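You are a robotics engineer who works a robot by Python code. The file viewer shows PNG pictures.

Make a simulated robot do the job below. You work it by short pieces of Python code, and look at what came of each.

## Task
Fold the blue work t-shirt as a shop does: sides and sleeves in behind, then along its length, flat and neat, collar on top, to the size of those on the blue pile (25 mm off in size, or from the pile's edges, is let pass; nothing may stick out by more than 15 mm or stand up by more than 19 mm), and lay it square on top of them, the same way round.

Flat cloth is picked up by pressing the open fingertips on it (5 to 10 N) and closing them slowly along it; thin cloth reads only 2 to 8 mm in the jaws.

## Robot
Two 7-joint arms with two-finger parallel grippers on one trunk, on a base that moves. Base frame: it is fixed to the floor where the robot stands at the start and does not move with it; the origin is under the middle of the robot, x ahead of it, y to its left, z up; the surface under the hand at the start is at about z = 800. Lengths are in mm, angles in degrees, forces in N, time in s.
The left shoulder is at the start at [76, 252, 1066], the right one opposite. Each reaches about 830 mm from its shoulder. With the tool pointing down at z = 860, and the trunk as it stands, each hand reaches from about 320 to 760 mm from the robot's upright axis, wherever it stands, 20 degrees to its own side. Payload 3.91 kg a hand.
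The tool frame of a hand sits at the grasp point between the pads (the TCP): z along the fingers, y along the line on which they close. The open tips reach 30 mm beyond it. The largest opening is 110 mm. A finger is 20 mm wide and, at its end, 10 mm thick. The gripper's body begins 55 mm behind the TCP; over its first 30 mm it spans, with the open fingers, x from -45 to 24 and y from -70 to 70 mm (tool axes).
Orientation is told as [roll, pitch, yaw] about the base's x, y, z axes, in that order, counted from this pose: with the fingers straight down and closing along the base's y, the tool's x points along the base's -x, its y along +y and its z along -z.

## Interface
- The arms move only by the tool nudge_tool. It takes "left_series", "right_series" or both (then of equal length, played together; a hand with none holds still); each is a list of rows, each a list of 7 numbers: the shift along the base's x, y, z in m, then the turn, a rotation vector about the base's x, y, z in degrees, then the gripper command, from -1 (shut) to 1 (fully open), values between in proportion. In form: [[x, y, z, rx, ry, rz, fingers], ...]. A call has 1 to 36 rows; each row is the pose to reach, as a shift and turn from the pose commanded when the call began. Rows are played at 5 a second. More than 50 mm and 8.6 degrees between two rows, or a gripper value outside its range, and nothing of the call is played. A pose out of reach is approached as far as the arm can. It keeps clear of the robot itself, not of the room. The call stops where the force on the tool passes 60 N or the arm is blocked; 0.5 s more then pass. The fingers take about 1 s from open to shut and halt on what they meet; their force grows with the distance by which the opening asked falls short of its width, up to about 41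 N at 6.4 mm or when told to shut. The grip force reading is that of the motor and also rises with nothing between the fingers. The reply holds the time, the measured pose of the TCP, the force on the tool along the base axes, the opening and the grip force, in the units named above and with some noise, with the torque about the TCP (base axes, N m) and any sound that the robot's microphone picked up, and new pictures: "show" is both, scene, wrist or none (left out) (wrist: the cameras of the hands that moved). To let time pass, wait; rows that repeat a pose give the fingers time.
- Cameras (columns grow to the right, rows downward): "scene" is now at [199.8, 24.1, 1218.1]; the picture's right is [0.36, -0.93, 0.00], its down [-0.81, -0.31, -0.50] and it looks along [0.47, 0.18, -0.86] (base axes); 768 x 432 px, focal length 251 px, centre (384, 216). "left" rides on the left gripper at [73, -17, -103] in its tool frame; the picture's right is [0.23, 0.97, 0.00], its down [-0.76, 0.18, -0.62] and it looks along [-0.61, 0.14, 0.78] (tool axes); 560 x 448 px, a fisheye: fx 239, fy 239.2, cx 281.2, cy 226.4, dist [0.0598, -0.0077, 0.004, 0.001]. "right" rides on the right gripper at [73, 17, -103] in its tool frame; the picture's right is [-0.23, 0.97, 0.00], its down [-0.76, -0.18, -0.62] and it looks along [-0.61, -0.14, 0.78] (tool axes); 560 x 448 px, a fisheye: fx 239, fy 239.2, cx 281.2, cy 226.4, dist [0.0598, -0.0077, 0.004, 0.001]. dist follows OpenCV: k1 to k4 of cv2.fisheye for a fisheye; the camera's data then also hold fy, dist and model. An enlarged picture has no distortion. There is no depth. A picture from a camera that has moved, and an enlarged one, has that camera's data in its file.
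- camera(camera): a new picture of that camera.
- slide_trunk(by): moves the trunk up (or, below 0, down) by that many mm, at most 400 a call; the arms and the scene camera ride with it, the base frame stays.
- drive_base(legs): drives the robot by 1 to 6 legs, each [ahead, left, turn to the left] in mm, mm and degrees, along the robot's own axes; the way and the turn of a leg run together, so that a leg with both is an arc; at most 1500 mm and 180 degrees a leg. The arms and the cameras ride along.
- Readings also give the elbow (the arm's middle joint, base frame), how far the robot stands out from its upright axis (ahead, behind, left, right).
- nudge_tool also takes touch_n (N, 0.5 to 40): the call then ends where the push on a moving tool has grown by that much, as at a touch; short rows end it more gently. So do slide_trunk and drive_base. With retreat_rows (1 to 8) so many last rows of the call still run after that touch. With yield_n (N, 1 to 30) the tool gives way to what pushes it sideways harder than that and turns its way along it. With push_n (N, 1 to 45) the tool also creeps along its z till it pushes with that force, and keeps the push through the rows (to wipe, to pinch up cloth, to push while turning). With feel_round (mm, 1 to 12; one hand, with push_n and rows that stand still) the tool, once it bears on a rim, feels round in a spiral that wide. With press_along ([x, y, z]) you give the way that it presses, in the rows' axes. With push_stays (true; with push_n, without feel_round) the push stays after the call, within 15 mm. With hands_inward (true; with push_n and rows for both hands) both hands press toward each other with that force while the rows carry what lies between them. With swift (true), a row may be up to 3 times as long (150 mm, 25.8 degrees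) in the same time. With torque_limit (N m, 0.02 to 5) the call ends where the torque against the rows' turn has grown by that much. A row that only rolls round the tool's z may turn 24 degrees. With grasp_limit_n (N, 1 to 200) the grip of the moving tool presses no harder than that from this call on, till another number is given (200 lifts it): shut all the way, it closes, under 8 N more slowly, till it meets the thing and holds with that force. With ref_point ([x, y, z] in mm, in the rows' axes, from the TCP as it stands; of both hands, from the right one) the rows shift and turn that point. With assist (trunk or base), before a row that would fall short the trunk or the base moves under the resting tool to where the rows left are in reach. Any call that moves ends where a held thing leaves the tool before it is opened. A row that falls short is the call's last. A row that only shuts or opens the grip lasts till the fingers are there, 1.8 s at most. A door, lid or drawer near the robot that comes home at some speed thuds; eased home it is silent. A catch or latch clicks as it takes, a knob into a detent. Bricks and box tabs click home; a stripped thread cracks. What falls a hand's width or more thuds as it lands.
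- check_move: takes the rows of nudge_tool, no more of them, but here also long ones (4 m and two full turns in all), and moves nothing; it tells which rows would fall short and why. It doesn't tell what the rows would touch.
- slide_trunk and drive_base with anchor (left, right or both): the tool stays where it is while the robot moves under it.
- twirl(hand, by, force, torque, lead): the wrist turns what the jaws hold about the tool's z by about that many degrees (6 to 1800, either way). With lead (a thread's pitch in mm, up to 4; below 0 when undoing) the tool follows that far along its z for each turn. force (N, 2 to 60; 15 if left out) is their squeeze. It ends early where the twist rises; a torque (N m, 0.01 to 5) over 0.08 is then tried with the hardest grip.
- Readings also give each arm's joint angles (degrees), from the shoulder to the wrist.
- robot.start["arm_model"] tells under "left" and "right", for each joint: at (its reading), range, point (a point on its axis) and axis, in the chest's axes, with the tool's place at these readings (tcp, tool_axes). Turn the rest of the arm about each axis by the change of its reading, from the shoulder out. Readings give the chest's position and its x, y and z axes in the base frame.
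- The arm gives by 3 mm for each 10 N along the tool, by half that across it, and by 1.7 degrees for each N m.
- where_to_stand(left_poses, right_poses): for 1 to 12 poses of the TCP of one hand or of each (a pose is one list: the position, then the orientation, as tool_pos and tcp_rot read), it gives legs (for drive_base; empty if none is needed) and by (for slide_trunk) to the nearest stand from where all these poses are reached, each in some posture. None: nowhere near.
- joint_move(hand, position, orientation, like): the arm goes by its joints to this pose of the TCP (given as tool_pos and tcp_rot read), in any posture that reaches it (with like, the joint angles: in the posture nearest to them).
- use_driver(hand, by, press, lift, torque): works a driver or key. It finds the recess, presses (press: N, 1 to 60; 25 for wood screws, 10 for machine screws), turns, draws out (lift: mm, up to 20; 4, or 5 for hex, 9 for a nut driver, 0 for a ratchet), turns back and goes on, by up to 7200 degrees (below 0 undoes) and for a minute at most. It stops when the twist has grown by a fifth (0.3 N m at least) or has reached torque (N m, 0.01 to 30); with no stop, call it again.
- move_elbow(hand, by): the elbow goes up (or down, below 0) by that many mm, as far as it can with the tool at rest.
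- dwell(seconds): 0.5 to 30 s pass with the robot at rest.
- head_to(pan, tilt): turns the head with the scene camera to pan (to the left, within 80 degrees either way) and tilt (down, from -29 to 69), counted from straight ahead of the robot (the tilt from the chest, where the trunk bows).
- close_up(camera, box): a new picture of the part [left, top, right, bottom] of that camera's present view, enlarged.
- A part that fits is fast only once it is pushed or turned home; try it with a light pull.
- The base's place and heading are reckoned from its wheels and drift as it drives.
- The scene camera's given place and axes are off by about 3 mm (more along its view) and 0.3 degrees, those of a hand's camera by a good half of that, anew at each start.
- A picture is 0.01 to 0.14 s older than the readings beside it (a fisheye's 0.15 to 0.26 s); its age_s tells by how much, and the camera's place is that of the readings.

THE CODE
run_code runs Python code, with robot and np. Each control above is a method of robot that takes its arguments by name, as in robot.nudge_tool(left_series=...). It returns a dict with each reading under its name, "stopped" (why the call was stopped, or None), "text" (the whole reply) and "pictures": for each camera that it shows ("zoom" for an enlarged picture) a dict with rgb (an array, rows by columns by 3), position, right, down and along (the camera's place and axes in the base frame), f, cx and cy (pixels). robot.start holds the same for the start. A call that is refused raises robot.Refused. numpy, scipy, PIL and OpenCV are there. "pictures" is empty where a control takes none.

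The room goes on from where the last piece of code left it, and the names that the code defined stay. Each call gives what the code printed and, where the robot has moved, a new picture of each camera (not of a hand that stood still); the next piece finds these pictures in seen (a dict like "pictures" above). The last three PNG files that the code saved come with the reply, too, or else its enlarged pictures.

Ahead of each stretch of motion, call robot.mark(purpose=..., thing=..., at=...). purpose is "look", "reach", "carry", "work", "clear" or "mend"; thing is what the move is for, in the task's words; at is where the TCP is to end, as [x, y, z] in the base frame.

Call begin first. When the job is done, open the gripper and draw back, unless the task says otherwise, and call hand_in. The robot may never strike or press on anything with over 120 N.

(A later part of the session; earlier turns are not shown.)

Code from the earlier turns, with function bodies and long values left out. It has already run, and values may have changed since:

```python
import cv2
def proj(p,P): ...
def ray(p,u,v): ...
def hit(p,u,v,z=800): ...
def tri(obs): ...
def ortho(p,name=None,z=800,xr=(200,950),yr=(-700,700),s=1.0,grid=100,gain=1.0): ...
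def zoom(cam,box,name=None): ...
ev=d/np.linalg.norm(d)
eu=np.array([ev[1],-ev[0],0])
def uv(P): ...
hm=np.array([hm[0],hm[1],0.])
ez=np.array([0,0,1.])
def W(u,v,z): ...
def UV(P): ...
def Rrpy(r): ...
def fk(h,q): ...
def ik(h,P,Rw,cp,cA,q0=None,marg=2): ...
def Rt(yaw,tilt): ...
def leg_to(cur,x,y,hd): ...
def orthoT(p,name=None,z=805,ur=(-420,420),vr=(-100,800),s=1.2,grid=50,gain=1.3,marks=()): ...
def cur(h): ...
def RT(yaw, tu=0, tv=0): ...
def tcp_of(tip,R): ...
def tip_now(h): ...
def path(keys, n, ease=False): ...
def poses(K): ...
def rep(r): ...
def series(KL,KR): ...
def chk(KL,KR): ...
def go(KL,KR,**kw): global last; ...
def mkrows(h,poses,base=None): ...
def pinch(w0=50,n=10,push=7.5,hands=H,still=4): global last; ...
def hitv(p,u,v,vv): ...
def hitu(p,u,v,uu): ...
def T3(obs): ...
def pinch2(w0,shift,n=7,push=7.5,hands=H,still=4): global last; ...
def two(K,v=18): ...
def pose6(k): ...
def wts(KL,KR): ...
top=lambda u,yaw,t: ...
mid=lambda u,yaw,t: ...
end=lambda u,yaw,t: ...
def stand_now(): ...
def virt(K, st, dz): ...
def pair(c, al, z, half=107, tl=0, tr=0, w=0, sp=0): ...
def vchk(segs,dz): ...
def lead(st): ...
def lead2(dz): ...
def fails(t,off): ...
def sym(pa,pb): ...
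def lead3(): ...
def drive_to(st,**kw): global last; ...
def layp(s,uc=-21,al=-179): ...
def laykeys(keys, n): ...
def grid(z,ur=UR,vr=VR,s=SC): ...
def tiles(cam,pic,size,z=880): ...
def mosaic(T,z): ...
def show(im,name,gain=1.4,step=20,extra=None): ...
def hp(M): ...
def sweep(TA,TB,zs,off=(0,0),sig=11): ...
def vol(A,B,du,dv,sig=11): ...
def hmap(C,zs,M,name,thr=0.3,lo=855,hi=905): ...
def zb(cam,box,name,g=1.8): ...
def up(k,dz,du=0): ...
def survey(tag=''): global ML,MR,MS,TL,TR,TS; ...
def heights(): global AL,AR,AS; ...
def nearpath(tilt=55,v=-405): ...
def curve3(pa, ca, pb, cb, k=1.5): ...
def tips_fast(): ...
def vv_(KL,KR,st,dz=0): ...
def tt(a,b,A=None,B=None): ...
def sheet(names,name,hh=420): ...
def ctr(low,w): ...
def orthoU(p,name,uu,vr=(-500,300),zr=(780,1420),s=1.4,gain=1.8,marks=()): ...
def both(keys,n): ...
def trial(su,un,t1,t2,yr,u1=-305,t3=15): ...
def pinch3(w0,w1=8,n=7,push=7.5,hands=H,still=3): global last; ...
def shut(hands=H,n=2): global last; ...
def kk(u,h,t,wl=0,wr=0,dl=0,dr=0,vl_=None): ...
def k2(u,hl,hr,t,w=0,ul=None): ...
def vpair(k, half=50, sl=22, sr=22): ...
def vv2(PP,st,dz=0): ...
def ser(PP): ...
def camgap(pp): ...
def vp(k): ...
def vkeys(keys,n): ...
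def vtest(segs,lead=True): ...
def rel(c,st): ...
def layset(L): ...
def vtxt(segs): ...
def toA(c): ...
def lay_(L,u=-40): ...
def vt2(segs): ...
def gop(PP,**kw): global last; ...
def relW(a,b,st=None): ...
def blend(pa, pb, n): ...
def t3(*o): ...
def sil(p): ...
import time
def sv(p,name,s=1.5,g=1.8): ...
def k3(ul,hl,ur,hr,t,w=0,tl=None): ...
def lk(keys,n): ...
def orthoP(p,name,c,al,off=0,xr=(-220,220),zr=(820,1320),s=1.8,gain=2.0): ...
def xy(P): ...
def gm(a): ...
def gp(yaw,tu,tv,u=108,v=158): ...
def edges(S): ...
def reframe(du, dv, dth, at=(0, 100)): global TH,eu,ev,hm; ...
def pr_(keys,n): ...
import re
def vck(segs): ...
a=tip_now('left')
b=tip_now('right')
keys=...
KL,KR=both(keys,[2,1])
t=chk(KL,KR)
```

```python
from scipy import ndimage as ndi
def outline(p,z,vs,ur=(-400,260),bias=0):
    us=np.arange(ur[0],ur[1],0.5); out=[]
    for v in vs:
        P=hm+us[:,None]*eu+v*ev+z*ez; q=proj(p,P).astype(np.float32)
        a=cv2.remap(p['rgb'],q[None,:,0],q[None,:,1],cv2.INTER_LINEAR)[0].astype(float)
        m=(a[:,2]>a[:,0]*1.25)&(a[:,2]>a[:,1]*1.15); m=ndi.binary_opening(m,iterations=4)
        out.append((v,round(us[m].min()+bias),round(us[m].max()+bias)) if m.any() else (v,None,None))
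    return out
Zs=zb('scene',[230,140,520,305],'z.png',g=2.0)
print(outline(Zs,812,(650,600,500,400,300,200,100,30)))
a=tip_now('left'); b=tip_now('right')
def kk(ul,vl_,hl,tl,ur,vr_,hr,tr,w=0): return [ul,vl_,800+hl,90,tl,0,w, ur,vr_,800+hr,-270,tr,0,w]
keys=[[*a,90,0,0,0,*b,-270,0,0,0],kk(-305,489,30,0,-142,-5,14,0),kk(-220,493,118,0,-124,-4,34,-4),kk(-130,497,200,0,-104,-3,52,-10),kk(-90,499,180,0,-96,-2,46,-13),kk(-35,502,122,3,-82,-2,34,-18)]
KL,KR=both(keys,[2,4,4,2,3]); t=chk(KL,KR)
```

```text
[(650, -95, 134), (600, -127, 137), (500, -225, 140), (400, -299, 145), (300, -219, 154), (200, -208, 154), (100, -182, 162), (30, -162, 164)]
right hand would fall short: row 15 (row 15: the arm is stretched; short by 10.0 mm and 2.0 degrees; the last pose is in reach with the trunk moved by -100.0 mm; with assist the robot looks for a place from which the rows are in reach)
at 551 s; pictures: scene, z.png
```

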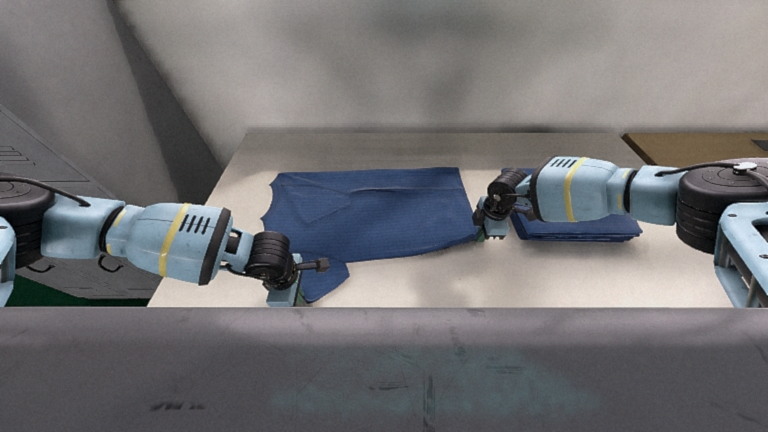

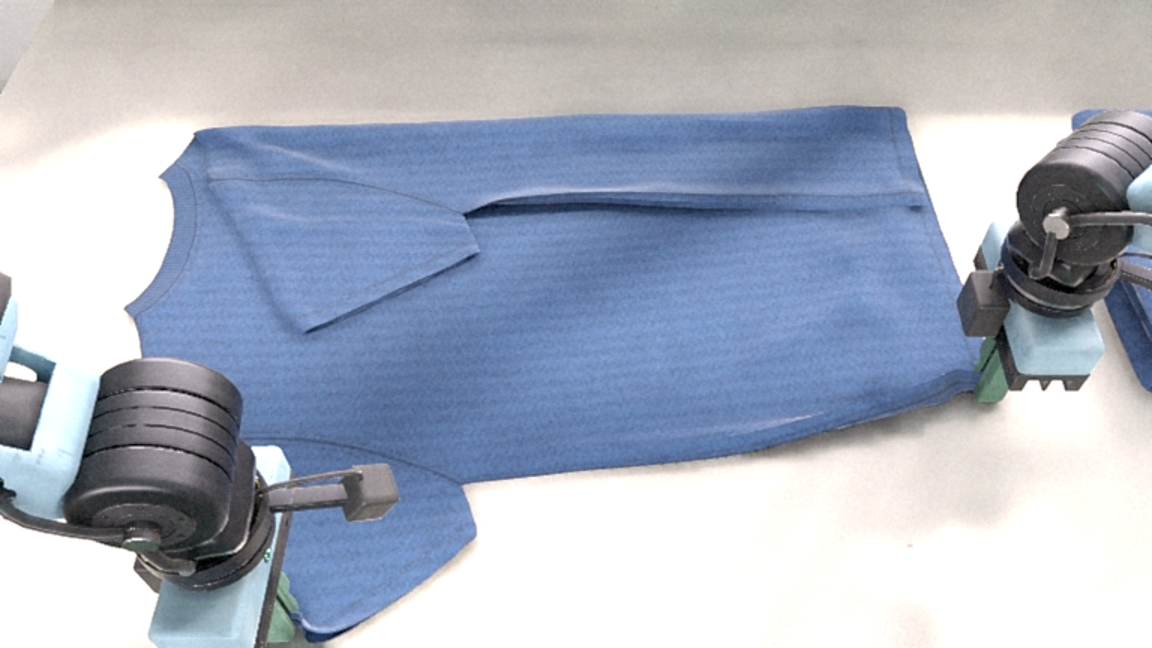

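```python
keys=[[*a,90,0,0,0,*b,-270,0,0,0],kk(-305,489,30,0,-142,-5,14,0),kk(-220,493,118,0,-124,-4,34,-3),kk(-132,497,200,0,-104,-3,52,-7),kk(-92,499,180,0,-96,-2,48,-9),kk(-35,502,124,3,-82,-2,36,-11)]
KL,KR=both(keys,[2,4,4,2,3]); t=chk(KL,KR)
if 'every row' in t:
    robot.mark(purpose='work',thing='blue work t-shirt',at=[float(x) for x in W(60,505,845)])
    r=go(KL,KR,show='both')
    Zs=zb('scene',[230,130,520,295],'z.png',g=2.0)
    print(outline(Zs,812,(650,600,500,400,300,200,100,30)))
```

```text
every row is in reach
stopped None t 555.0
left tip [-36.8 502.3 921.2] rot [-2.8, 0.1, 82.9] F(uvz) [ 1.   1.6 -0.4] w 2.5 g 26.1 q [95.2, 21.2, -110.0, 52.8, -80.5, 69.4, -59.4]
right tip [-82.5  -2.6 832.8] rot [11.1, 0.1, 82.7] F(uvz) [-0.8  0.4  0.9] w 2.6 g 29.3 q [84.4, 17.4, -111.5, 32.9, -72.3, 76.1, 104.0]
[(650, -96, 123), (600, -147, 117), (500, -146, 140), (400, -142, 145), (300, -139, 154), (200, -131, 155), (100, -126, 163), (30, -116, 165)]
at 555 s; pictures: scene, right, left, z.png
```

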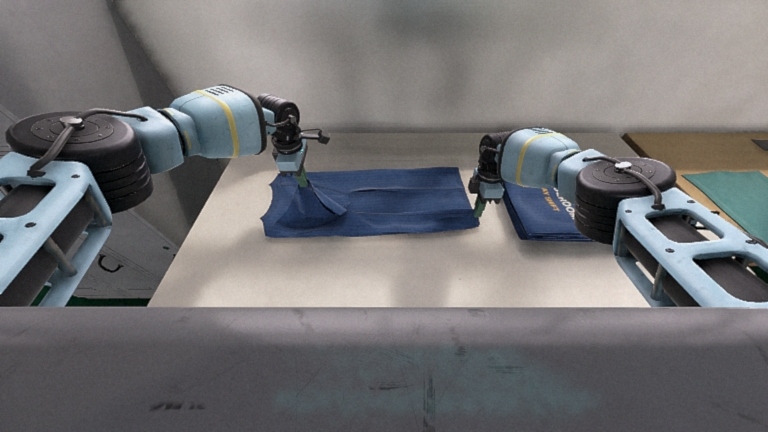

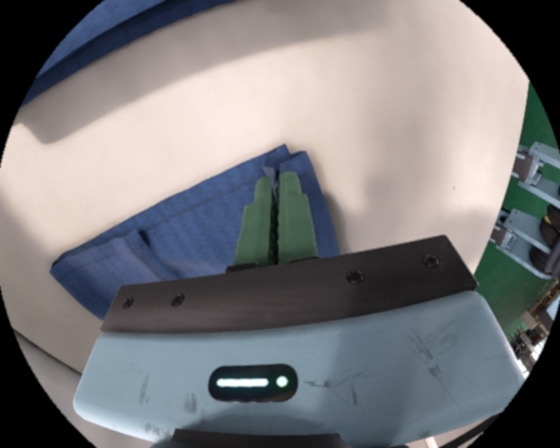

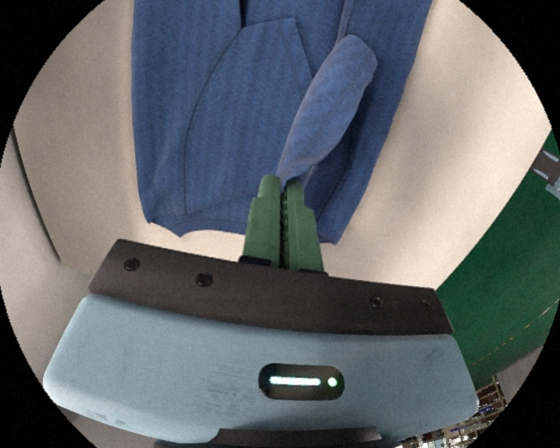

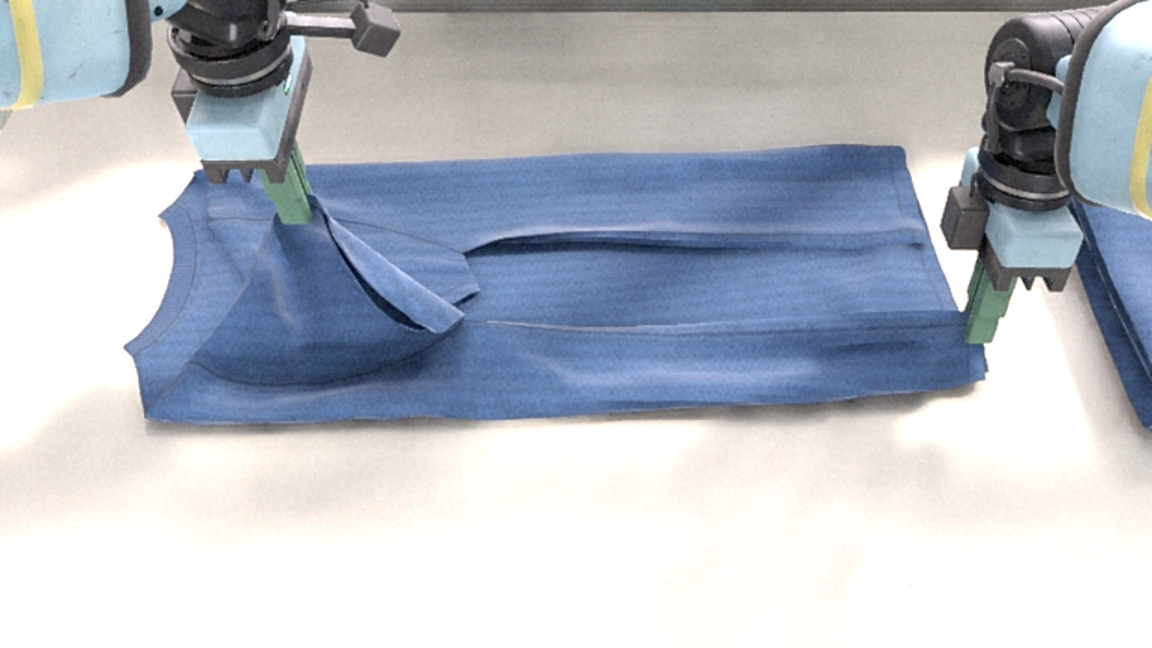

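```python
a=tip_now('left'); b=tip_now('right')
keys=[[*a,90,3,0,0,*b,-270,-11,0,0],kk(-48,505,170,3,-78,-3,50,-9),kk(-22,507,162,4,-62,-3,46,-7)]
KL,KR=both(keys,[2,2]); t=chk(KL,KR)
if 'every row' in t:
    r=go(KL,KR,show='both')
    Zs=zb('scene',[230,120,520,285],'z.png',g=2.0)
    print(outline(Zs,812,(650,600,500,400,300,200,100,30)))
```

```text
every row is in reach
stopped None t 556.5
left tip [-21.9 506.8 961.7] rot [-4.1, 0.1, 83.0] F(uvz) [ 0.9  1.4 -0.7] w 2.5 g 26.4 q [98.3, 21.2, -108.4, 51.4, -80.1, 72.4, -60.8]
right tip [-62.4  -2.3 845.4] rot [7.5, 0.0, 83.1] F(uvz) [-0.6  0.7  0.8] w 2.6 g 29.3 q [85.6, 17.0, -111.0, 32.0, -73.1, 74.3, 103.3]
[(650, -96, 133), (600, -128, 134), (500, -126, 140), (400, -122, 146), (300, -118, 154), (200, -116, 154), (100, -112, 163), (30, -100, 165)]
at 557 s; pictures: scene, right, left, z.png
```

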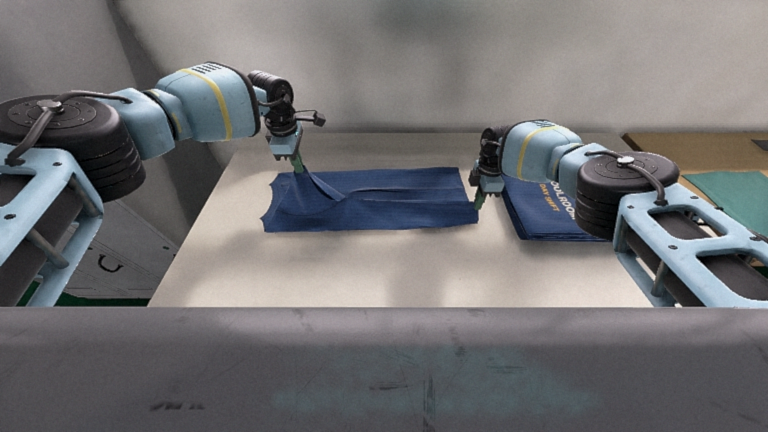

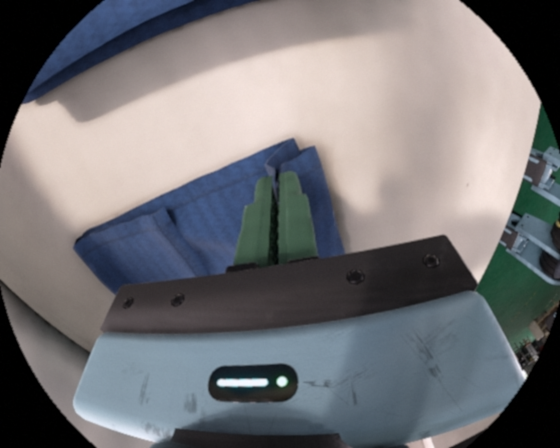

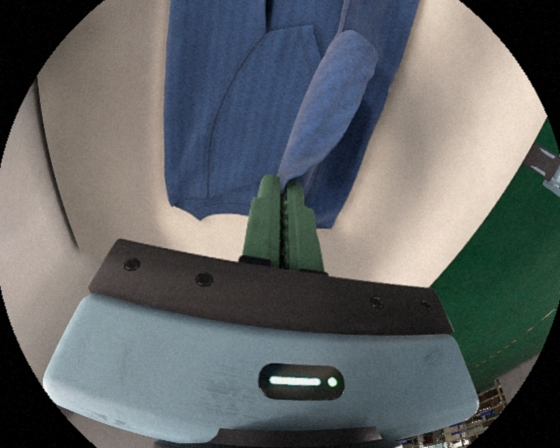

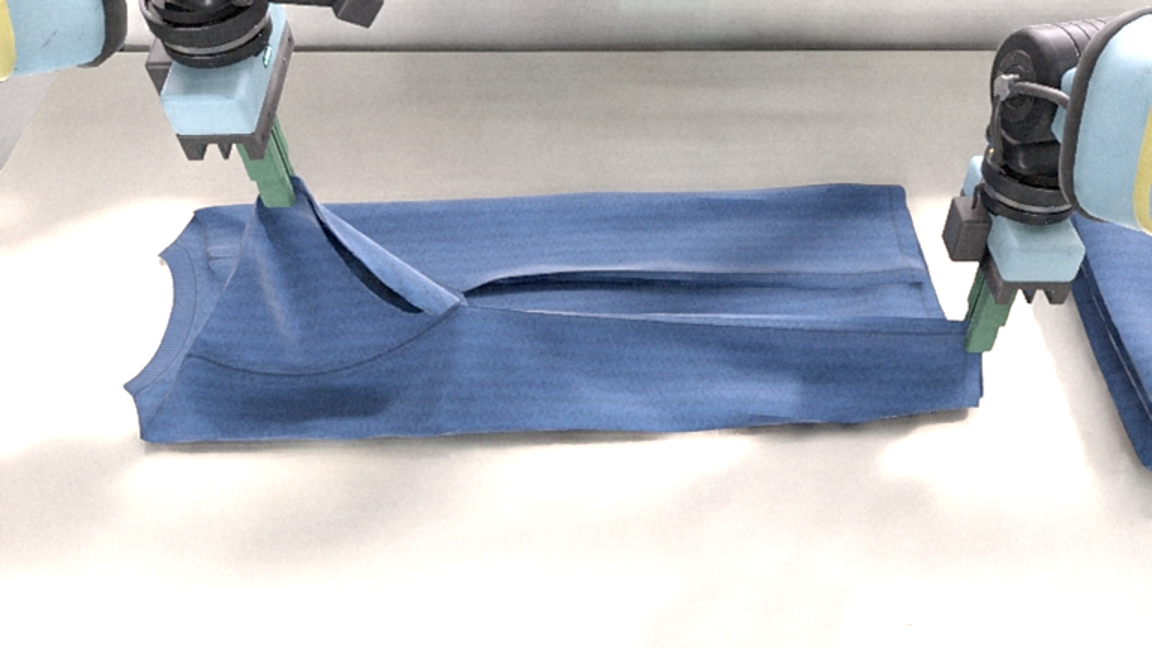

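```python
r=drive_to([-505,265,0],anchor='both')
a=tip_now('left'); b=tip_now('right')
keys=[[*a,90,4,0,0,*b,-270,-7,0,0],kk(20,508,108,-3,-50,-3,42,-14),kk(52,509,52,-9,-41,-3,30,-22),kk(69,510,17,-12,-34,-3,15,-28)]
KL,KR=both(keys,[3,3,3]); t=chk(KL,KR)
if 'every row' in t and r['stopped'] is None:
    r=go(KL,KR,show='both')
    Zs=zb('scene',[210,170,550,320],'z.png',g=2.0)
    print(outline(Zs,812,(650,600,500,400,300,200,100,30)))
```

```text
leg [133.4  -8.8  -0.2]
stopped None t 560.5
left tip [-20.5 508.  961.2] rot [-3.8, 0.2, 82.8] F(uvz) [ 0.9  1.1 -0.4] w 2.5 g 25.8 q [105.9, 41.8, -114.4, 96.7, -89.2, 68.1, -35.9]
right tip [-60.3  -2.5 845.6] rot [7.4, 0.0, 82.9] F(uvz) [-0.6  0.4  0.4] w 2.6 g 29.6 q [94.7, 39.7, -119.8, 86.7, -84.7, 63.3, 134.8]
stand [-506.7  269.6   -0.2]
left hand would fall short: row 9 (row 9: the arm is stretched; short by 11.0 mm and 1.0 degrees; the last pose is in reach with the trunk moved by -100.0 mm; with assist the robot looks for a place from which the rows are in reach)
at 561 s; pictures: scene
```

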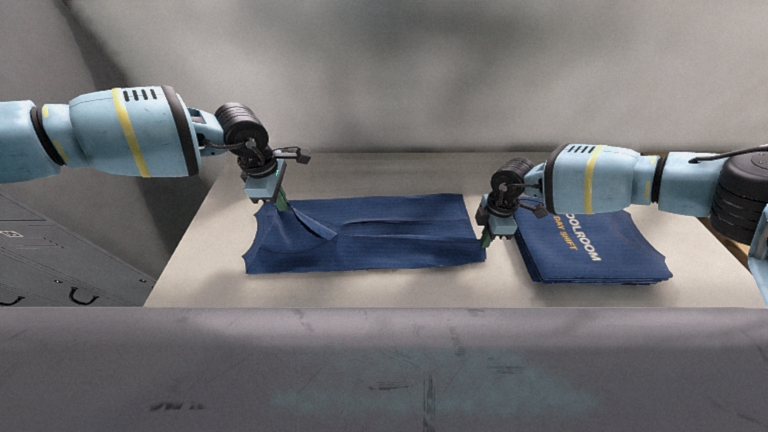

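```python
keys=[[*a,90,4,0,0,*b,-270,-7,0,0],kk(20,508,108,-1,-50,-3,42,-14),kk(52,509,52,-4,-41,-3,30,-22),kk(69,510,17,-6,-34,-3,15,-28)]
KL,KR=both(keys,[3,3,3]); t=chk(KL,KR)
if 'every row' in t:
    r=go(KL,KR,show='both')
    Zs=zb('scene',[210,170,550,320],'z.png',g=2.0)
    print(outline(Zs,812,(650,600,500,400,300,200,100,30)))
```

```text
every row is in reach
stopped None t 563.5
left tip [ 68.9 509.7 816.9] rot [6.1, 0.0, 82.9] F(uvz) [ 1.1  1.5 -0.3] w 2.5 g 26.3 q [82.4, 13.6, -108.8, 32.1, -76.9, 71.1, -72.0]
right tip [-33.9  -3.4 814.8] rot [28.0, 0.0, 82.8] F(uvz) [-0.7  0.4  0.9] w 2.6 g 29.6 q [82.5, 19.7, -114.8, 40.7, -66.8, 86.0, 107.6]
[(650, -92, 133), (600, -124, 132), (500, -120, 140), (400, -115, 146), (300, -110, 154), (200, -109, 156), (100, -100, 163), (30, -92, 165)]
at 563 s; pictures: scene, right, left, z.png
```

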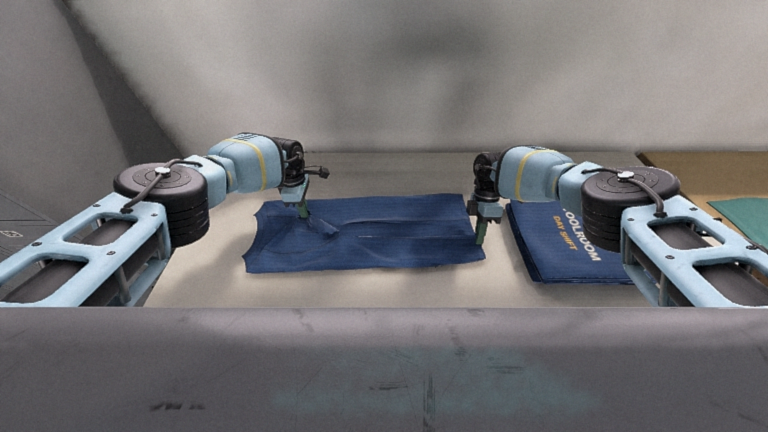

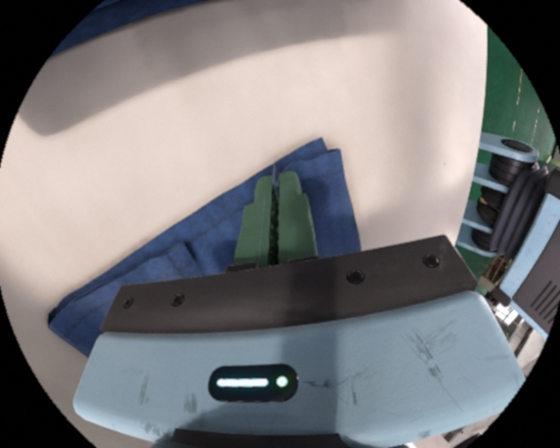

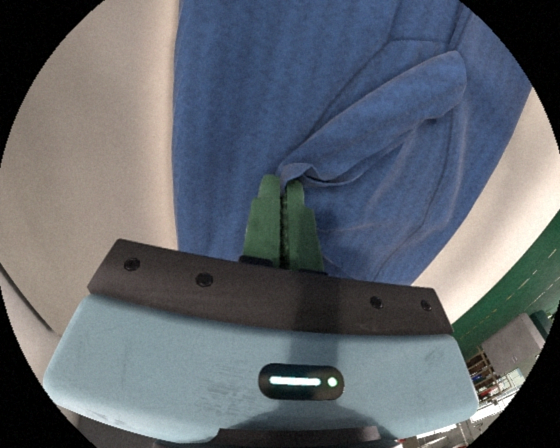

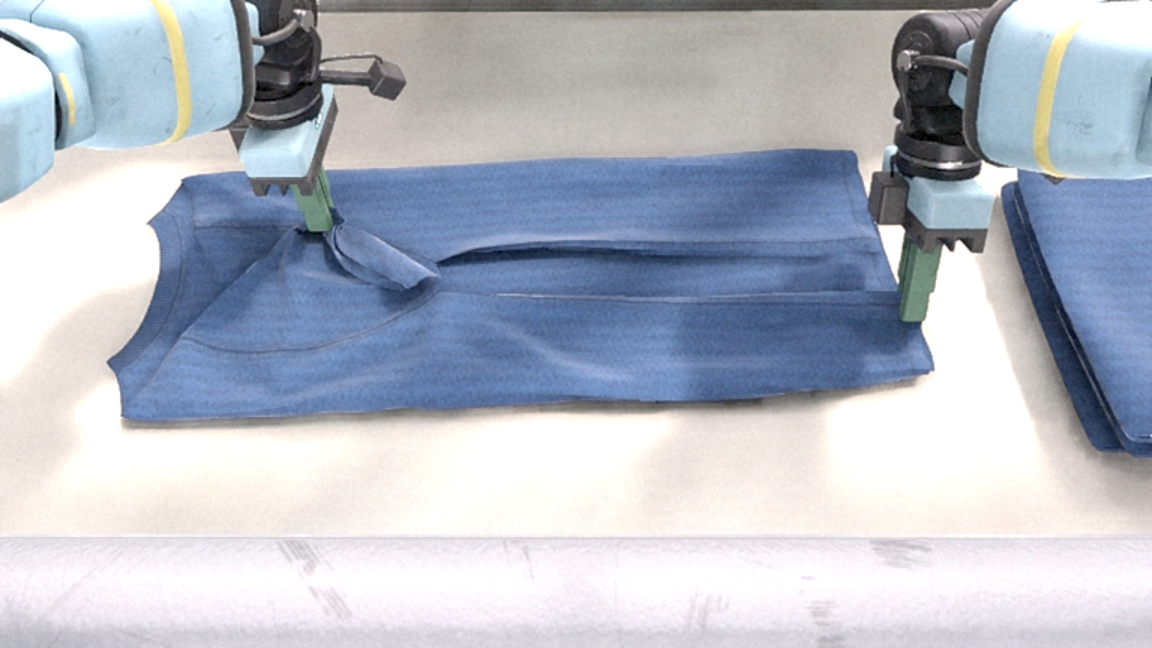

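```python
a=tip_now('left'); b=tip_now('right')
keys=[[*a,90,-6,0,0,*b,-270,-28,0,0],kk(85,511,16,0,-33,-3,14,-28),kk(85,511,15,0,-33,-3,14,-28,w=24),kk(106,511,15,8,-12,-3,17,-20,w=26),kk(108,511,45,9,-6,-3,48,-12,w=30),kk(50,490,95,2,-20,-5,110,-3,w=30)]
KL,KR=both(keys,[2,3,2,1,2]); t=chk(KL,KR)
if 'every row' in t:
    robot.mark(purpose='clear',thing='blue work t-shirt',at=[float(x) for x in W(50,490,925)])
    r=go(KL,KR,show='both')
    Zs=zb('scene',[210,170,550,320],'z.png',g=2.0)
    print(outline(Zs,812,(650,600,500,400,300,200,100,30)))
    Zl=zb('left',[220,20,460,230],'zl.png',g=1.7)
```

```text
every row is in reach
stopped None t 572.0
left tip [ 50.  490.7 895. ] rot [-2.2, 0.0, 82.9] F(uvz) [ 0.8  1.5 -0.2] w 30.2 g 0.0 q [96.5, 27.8, -114.6, 69.8, -83.7, 64.3, -48.6]
right tip [-19.9  -5.3 910.3] rot [3.3, 0.3, 82.8] F(uvz) [-0.7  0.5  0.6] w 30.2 g 0.0 q [101.3, 40.2, -117.6, 86.1, -83.1, 67.4, 133.4]
[(650, -92, 134), (600, -123, 259), (500, -118, 140), (400, -113, 146), (300, -109, 155), (200, -110, 156), (100, -100, 164), (30, -93, 165)]
at 572 s; pictures: scene, right, left, z.png, zl.png
```

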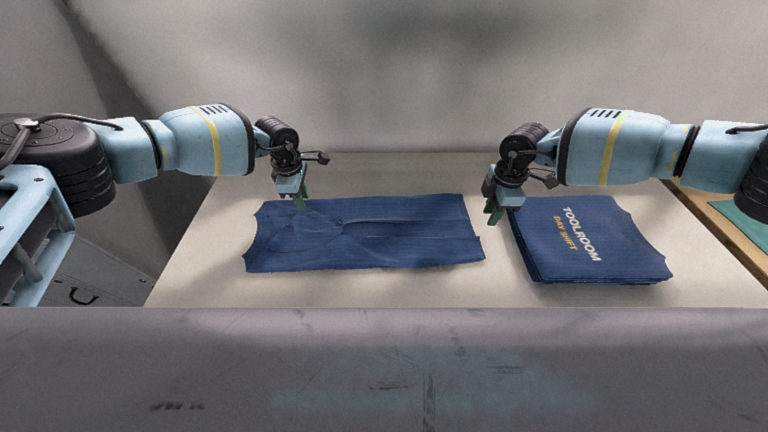

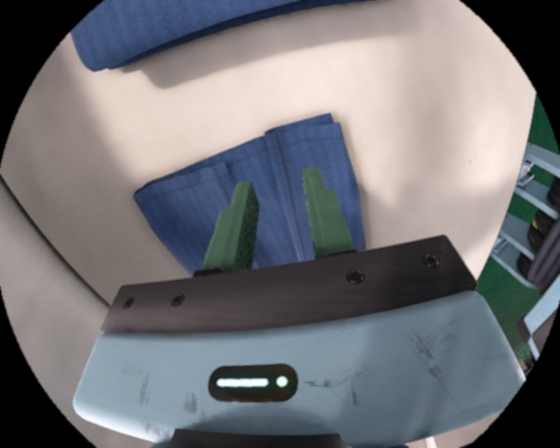

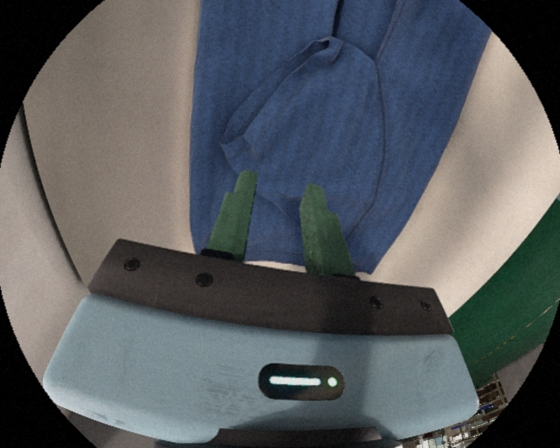

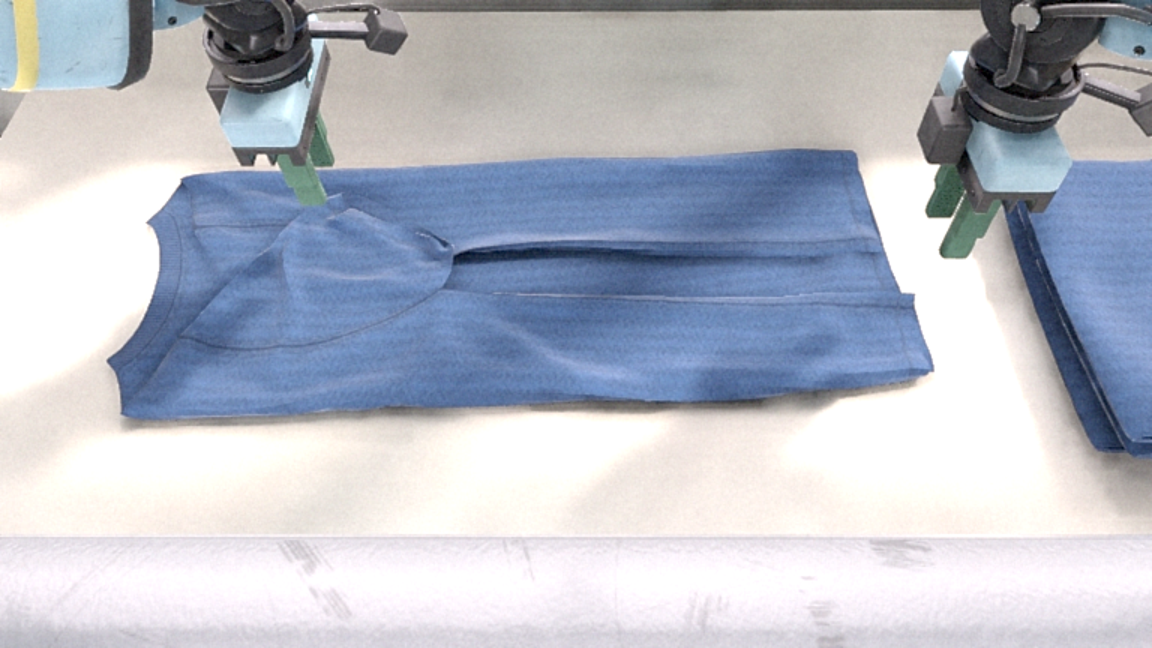

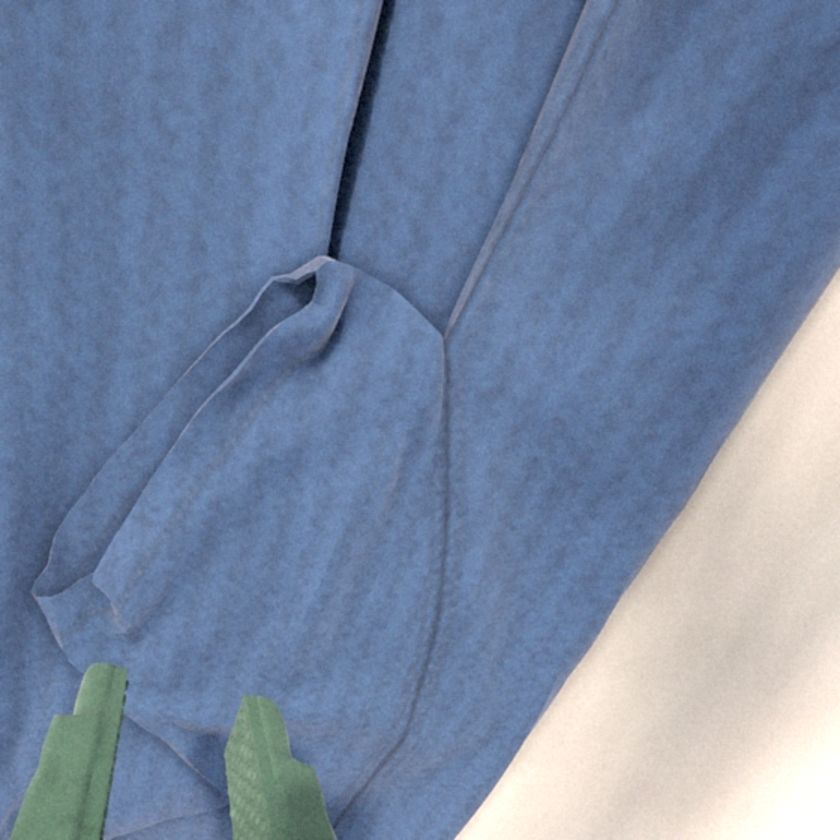

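```python
def pp(uc,v,z,half,tv=0,w=0,al=0,sp=0,tvl=None):
    # left near (yaw 0), right far (yaw -180); both cameras outward
    d=np.array([np.cos(np.radians(al)),np.sin(np.radians(al))])
    return ([uc-half*d[0],v-half*d[1],z,al,sp,tv if tvl is None else tvl,w],[uc+half*d[0],v+half*d[1],z,al-180,-sp,tv,w])
def window(pose,hd,offs,ub=None):
    ub=ub if ub is not None else (-490 if hd<8 else -497 if hd<16 else -505)
    v=pose[0][1]; sn=stand_now()
    pre=([sn[0]+400,sn[1]+200,950,45,0,0,30],[sn[0]+520,sn[1]-150,950,-225,0,0,30])
    PL=poses([pre[0]]); PR=poses([pre[1]])
    for o in offs:
        st=np.array([ub,v-o,hd],float); PL+=virt([pose[0]],st,0); PR+=virt([pose[1]],st,0)
    t=robot.check_move(left_series=mkrows('left',PL),right_series=mkrows('right',PR))['text']
    f={'left':[],'right':[]}
    for m in re.findall(r'(left|right) hand would fall short: row ([\d, ]+) \(',t): f[m[0]]=[int(x)-2 for x in m[1].split(',')]
    return ''.join('.' if i not in f['left']+f['right'] else 'B' if i in f['left'] and i in f['right'] else 'L' if i in f['left'] else 'R' for i in range(len(offs)))
offs=list(range(-100,351,50)); print(offs)
t0=time.time()
for hd in (10,22,32):
    for nm,po in (('d1 pick',pp(27,0,802,80,4)),('d1 apex',pp(15,325,1100,80,0)),('d1 end',pp(3,640,815,80,-20)),('d2 pick',pp(5,635,803,113,-8)),('d2 top',pp(-17,-123,1200,113,0)),('d2 mid',pp(-17,-290,1020,113,15)),('d2 end',pp(-17,-425,880,113,35))):
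        print(hd,nm.ljust(8),window(po,hd,offs,-510 if hd>25 else None))
print(time.time()-t0)
```

```text
[-100, -50, 0, 50, 100, 150, 200, 250, 300, 350]
10 d1 pick  LL.RRRRRRR
10 d1 apex  L...RRRRRR
10 d1 end   ..RRRRRRRR
10 d2 pick  .RRRRRRRRR
10 d2 top   ....RRRRRR
10 d2 mid   L.....RRRR
10 d2 end   LLL...RRRR
22 d1 pick  LLLL.RRRRR
22 d1 apex  LL....RRRR
22 d1 end   L..RRRRRRB
22 d2 pick  LL.RRRRRRR
22 d2 top   LL...RRRRR
22 d2 mid   LLL....RRR
22 d2 end   LLLL....RR
32 d1 pick  LLLLLLRRRB
32 d1 apex  LLLL...RRR
32 d1 end   LLL..RRBBB
32 d2 pick  LLL..RRRRR
32 d2 top   LLL....RRR
32 d2 mid   LLLL....RR
32 d2 end   LLLLLL...R
61.31716442108154
at 572 s; pictures: scene
```

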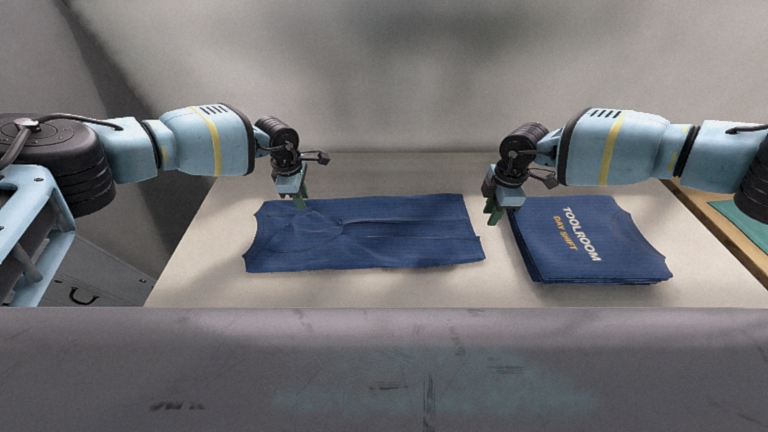

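```python
def hp(uc,v,h,half=78,tv=0,w=0,al=3,tn=0,tf=0):
    L,R=pp(uc,v,800+h,half,tv,w,al); L[4]=tn; R[4]=tf; return (L,R)
sn=stand_now(); pre=([sn[0]+400,sn[1]+200,950,45,0,0,30],[sn[0]+520,sn[1]-150,950,-225,0,0,30])
DZ=-110
segs=[(sn,0,[pre]),
 ([-500,-85,20],DZ,[hp(26,0,40,tv=4,al=6),hp(26,0,2,tv=4,al=6),hp(24,45,95,al=5,tf=5),hp(22,40,225,tf=5)]),
 ([-494,455,13],DZ,[hp(12,410,225,tf=5),hp(12,410,225,tf=5),hp(8,470,178,tv=-8,tf=7),hp(6,525,130,tv=-14,tf=9)]),
 ([-497,615,16],DZ,[hp(6,525,130,tv=-14,tf=9),hp(6,525,130,tv=-14,tf=9),hp(4,590,65,tv=-20,tf=5),hp(3,632,14,tv=-22,tf=2,al=5),hp(3,660,40,tv=-12,w=30,al=5),hp(5,635,3,half=112,tv=-8,al=5),hp(5,600,150,half=112,tv=0,al=5)])]
print(vck(segs))
```

```text
every row is in reach
at 572 s; pictures: scene
```

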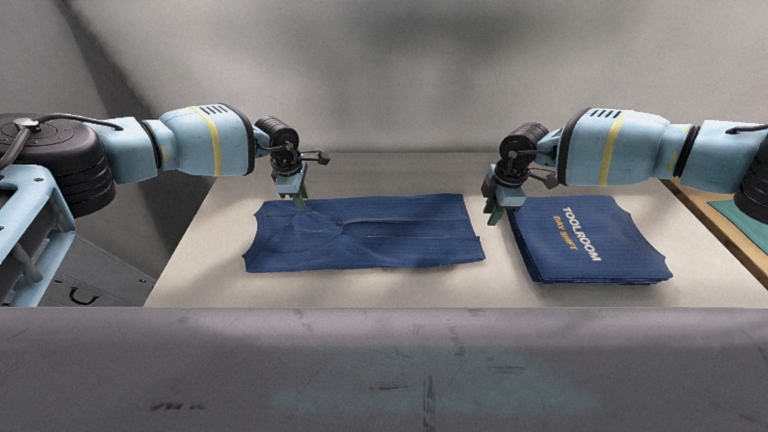

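```python
st1=np.array([-500,-85,20.])
hv=hp(26,0,140,tv=4,al=6,w=46)
pL=virt([hv[0]],st1,DZ)[0]; pR=virt([hv[1]],st1,DZ)[0]
cl=(*cur('left'),30); cr=(*cur('right'),30)
PL=blend(cl,pL,16); PR=blend(cr,pR,13); PR+= [PR[-1]]*3
PP=[list(x) for x in zip(PL,PR)]
t=robot.check_move(**ser(PP))['text']; print(t,[round(camgap(p)) for p in PP])
if 'every row' in t:
    robot.mark(purpose='reach',thing='blue work t-shirt',at=[float(x) for x in W(104,8,832)])
    r=gop(PP,show='none')
    r=robot.slide_trunk(by=DZ); last=r; rep(r)
    r=drive_to(st1)
    Rx=robot.camera(camera='right')['pictures']['right']; Lx=robot.camera(camera='left')['pictures']['left']
    orthoT(Lx,'o1.png',z=806,ur=(-160,220),vr=(-160,160),s=2.2,grid=20,gain=1.6,marks=[tip_now('left'),tip_now('right')])
    orthoT(Rx,'o2.png',z=806,ur=(-160,220),vr=(-160,160),s=2.2,grid=20,gain=1.6,marks=[tip_now('left'),tip_now('right')])
```

```text
every row is in reach [377, 339, 304, 273, 248, 230, 201, 174, 156, 150, 151, 159, 173, 184, 194, 204]
stopped None t 575.8
left tip [ -58.7  187.4 1050. ] rot [4.1, -0.2, -21.5] F(uvz) [-0.9 -0.2  0.2] w 45.1 g 0.1 q [108.0, -5.8, -101.5, 70.5, -78.8, 85.2, -119.7]
right tip [  91.1  149.2 1049.3] rot [-4.4, 0.0, 158.9] F(uvz) [-0.5  0.6  0.2] w 45.1 g 0.1 q [105.2, 14.1, -103.2, 54.3, -75.1, 81.3, 52.4]
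stopped None t 577.7
left tip [-58.7 187.4 940.9] rot [4.2, -0.7, -21.4] F(uvz) [-1.  -0.2  0.1] w 45.1 g 0.0 q [119.8, -2.3, -89.3, 84.7, -89.0, 94.7, -107.3]
right tip [ 91.4 149.2 941.5] rot [-4.4, 0.3, 158.8] F(uvz) [-0.6  0.6  0. ] w 45.1 g 0.0 q [117.3, 23.8, -86.4, 75.9, -88.9, 89.7, 66.1]
leg [ -54.9 -352.2   20.2]
stopped None t 581.3
left tip [-50.6 -15.5 939.8] rot [4.2, -0.6, -1.4] F(uvz) [-0.7 -0.4  0.2] w 45.1 g 0.0 q [119.7, -2.4, -89.3, 84.5, -89.0, 94.7, -107.4]
right tip [103.3   0.7 939.6] rot [-4.3, 0.1, 178.9] F(uvz) [-0.8  0.1  0.2] w 45.1 g 0.0 q [117.2, 23.7, -86.5, 75.8, -88.9, 89.6, 66.0]
stand [-498.5  -89.7   20. ]
at 581 s; pictures: scene, right, left, o1.png, o2.png
```

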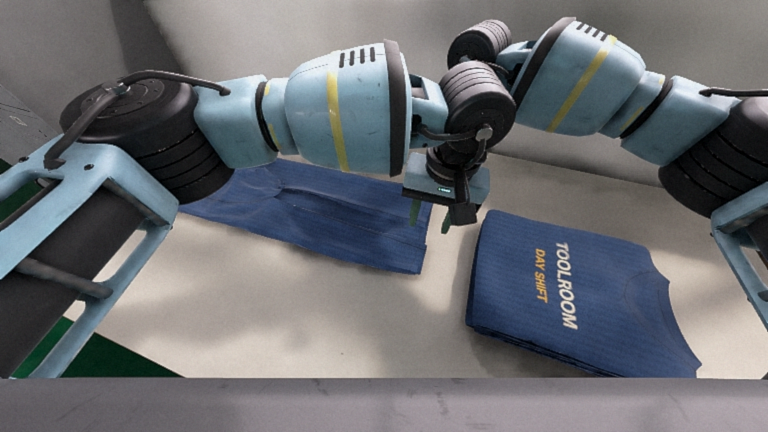

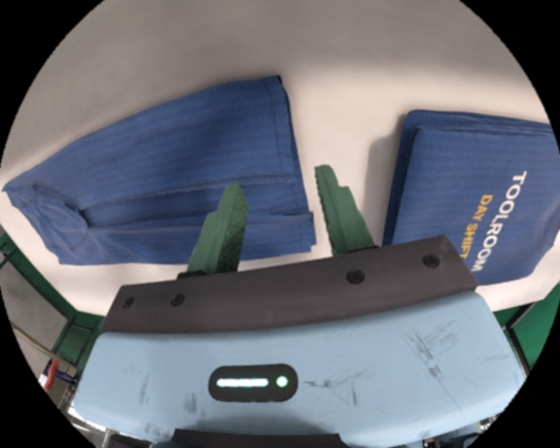

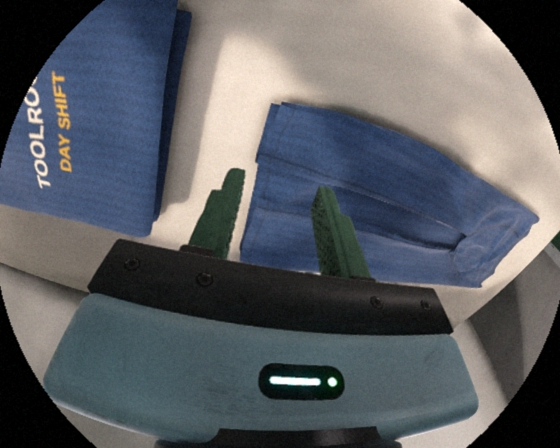

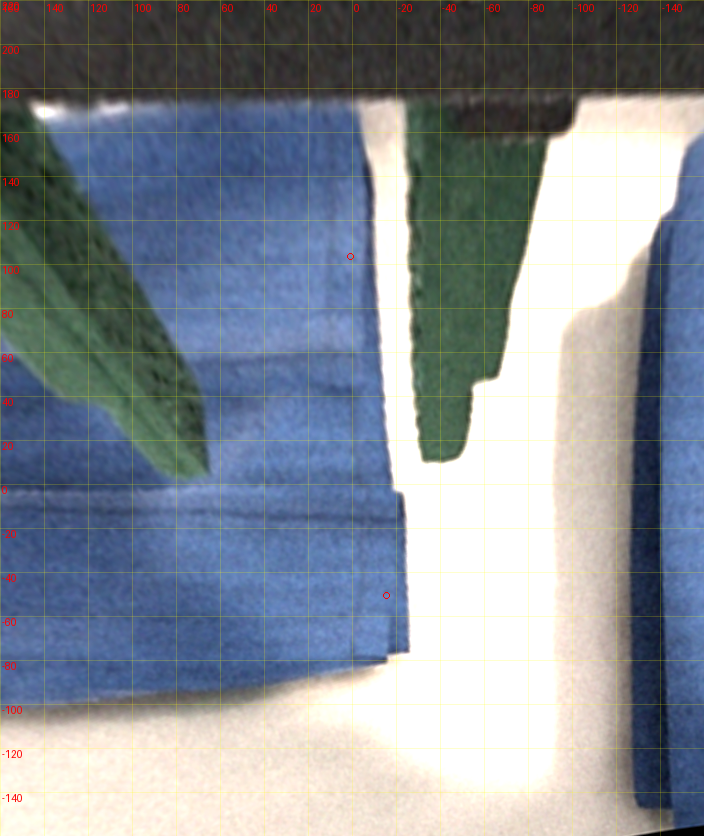

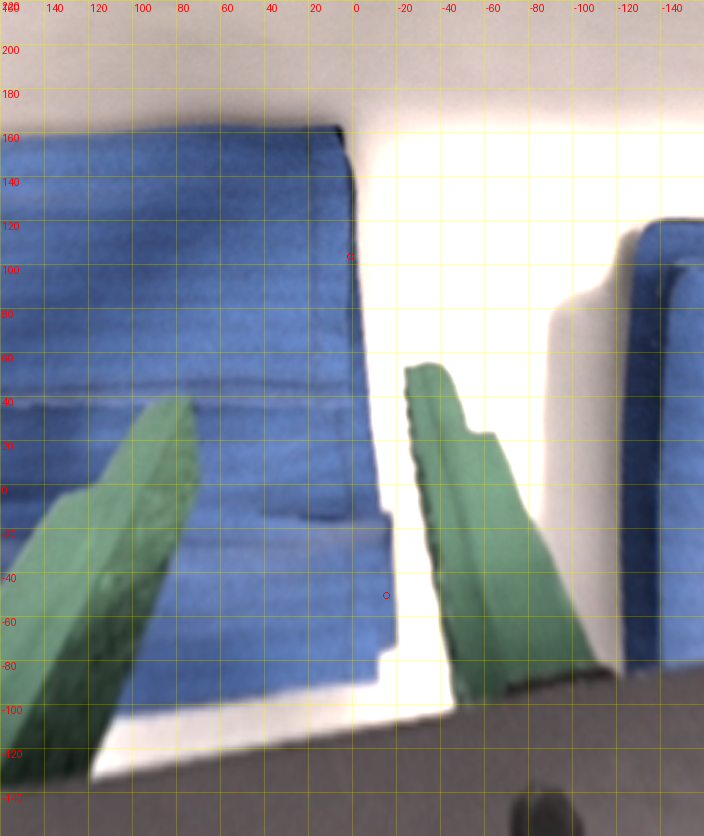

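```python
import inspect,time,linecache
print(stand_now(),tip_now('left'),tip_now('right'))
from PIL import Image
r=robot.camera(camera='scene');l=robot.camera(camera='left');rr=robot.camera(camera='right')
Image.fromarray(r['pictures']['scene']['rgb']).resize((1536,864)).save('s.png')
Image.fromarray(np.hstack([l['pictures']['left']['rgb'],rr['pictures']['right']['rgb']])).save('h.png')
```

```text
[-498.5  -89.7   20. ] [-50.6 -15.5 939.8] [103.3   0.7 939.6]
at 581 s; pictures: s.png, h.png
```

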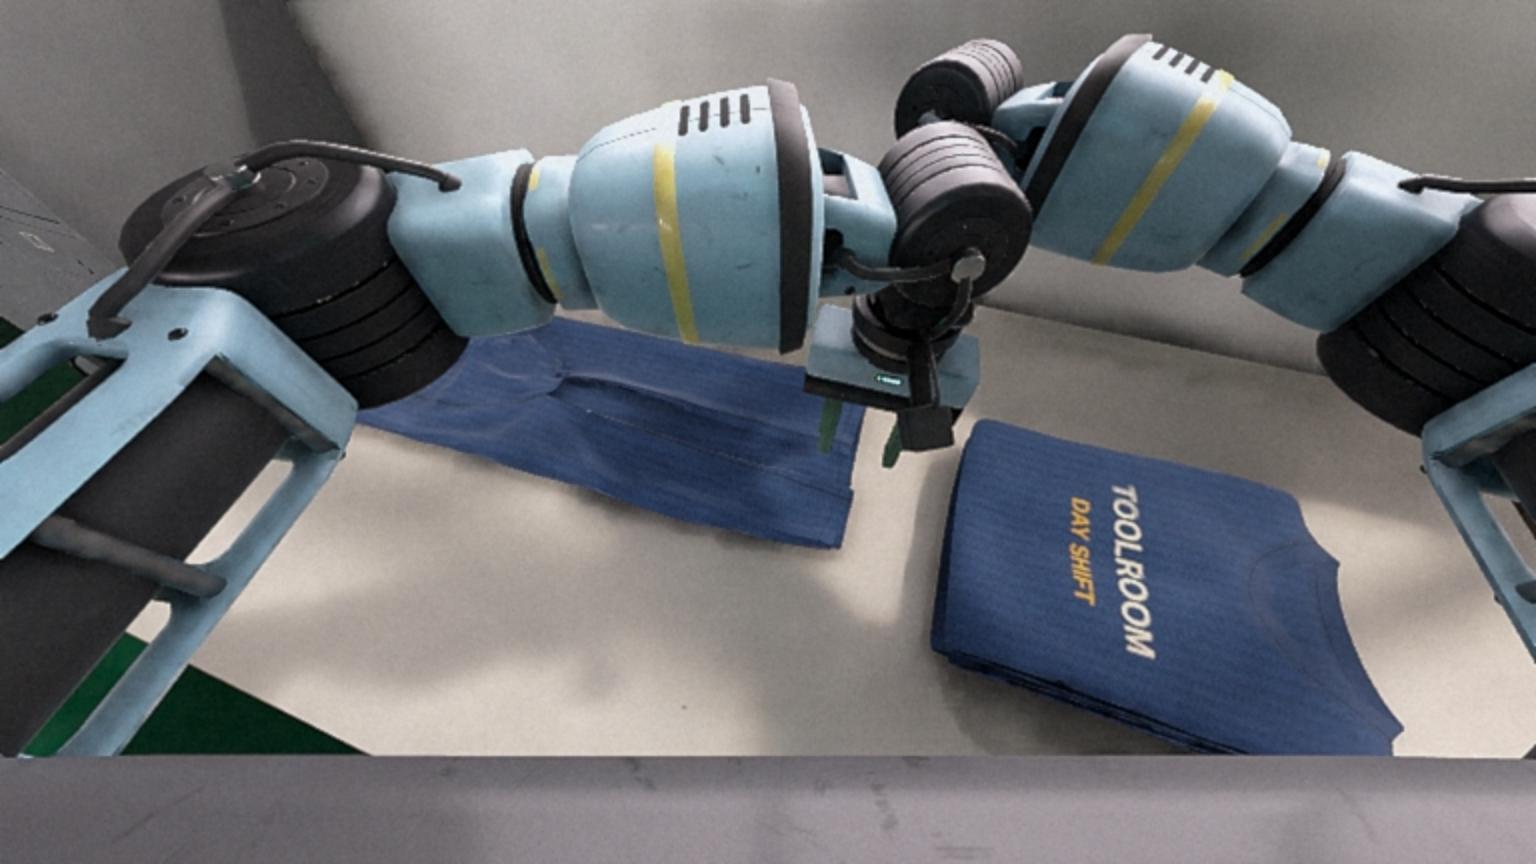

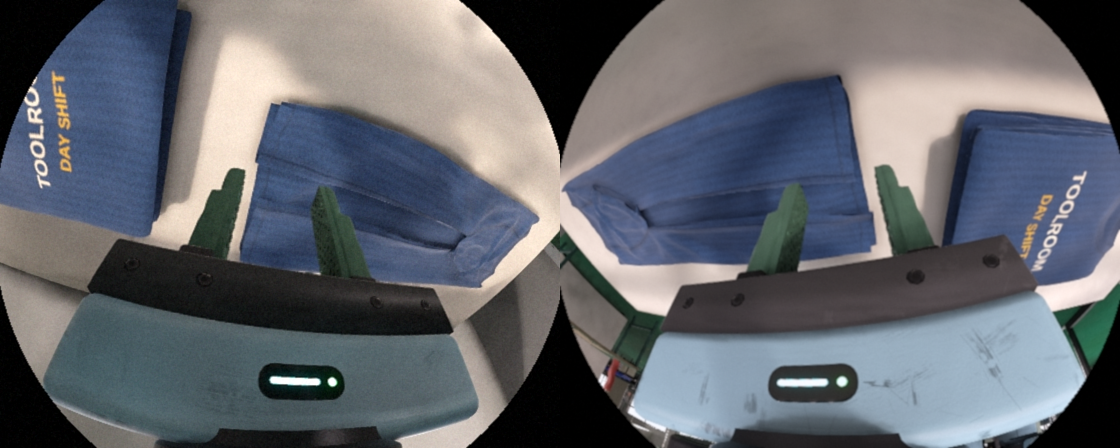

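```python
def cat(p): return list(p[0])+list(p[1])
k0=hp(26.3,-7.4,139.7,half=77.4,tv=4,al=6,w=45)
k1=hp(27,4,4,tv=4,al=5.5,w=45)
KL,KR=both([cat(k0),cat(k1)],[5])
chk(KL,KR)
robot.mark(purpose='reach',thing='hem of the blue work t-shirt',at=[float(x) for x in W(-50,-3,832)])
r=go(KL,KR,show='none')
print(tip_now('left'),tip_now('right'))
zb('left',[170,110,410,300],'a.png');zb('right',[150,110,390,300],'b.png')
```

```text
every row is in reach
stopped None t 582.7
left tip [-51.   -3.1 803.7] rot [4.1, -0.6, -1.6] F(uvz) [-1.2 -0.7  0.2] w 45.1 g 0.0 q [107.9, -1.6, -99.2, 82.4, -99.7, 83.8, -108.7]
right tip [104.4  11.5 804. ] rot [-3.9, 0.6, 178.4] F(uvz) [-0.8  0.1  0.3] w 45.1 g 0.1 q [105.5, 20.2, -91.2, 70.0, -97.1, 77.9, 64.6]
[-51.   -3.1 803.7] [104.4  11.5 804. ]
at 583 s; pictures: scene, right, left, a.png, b.png
```

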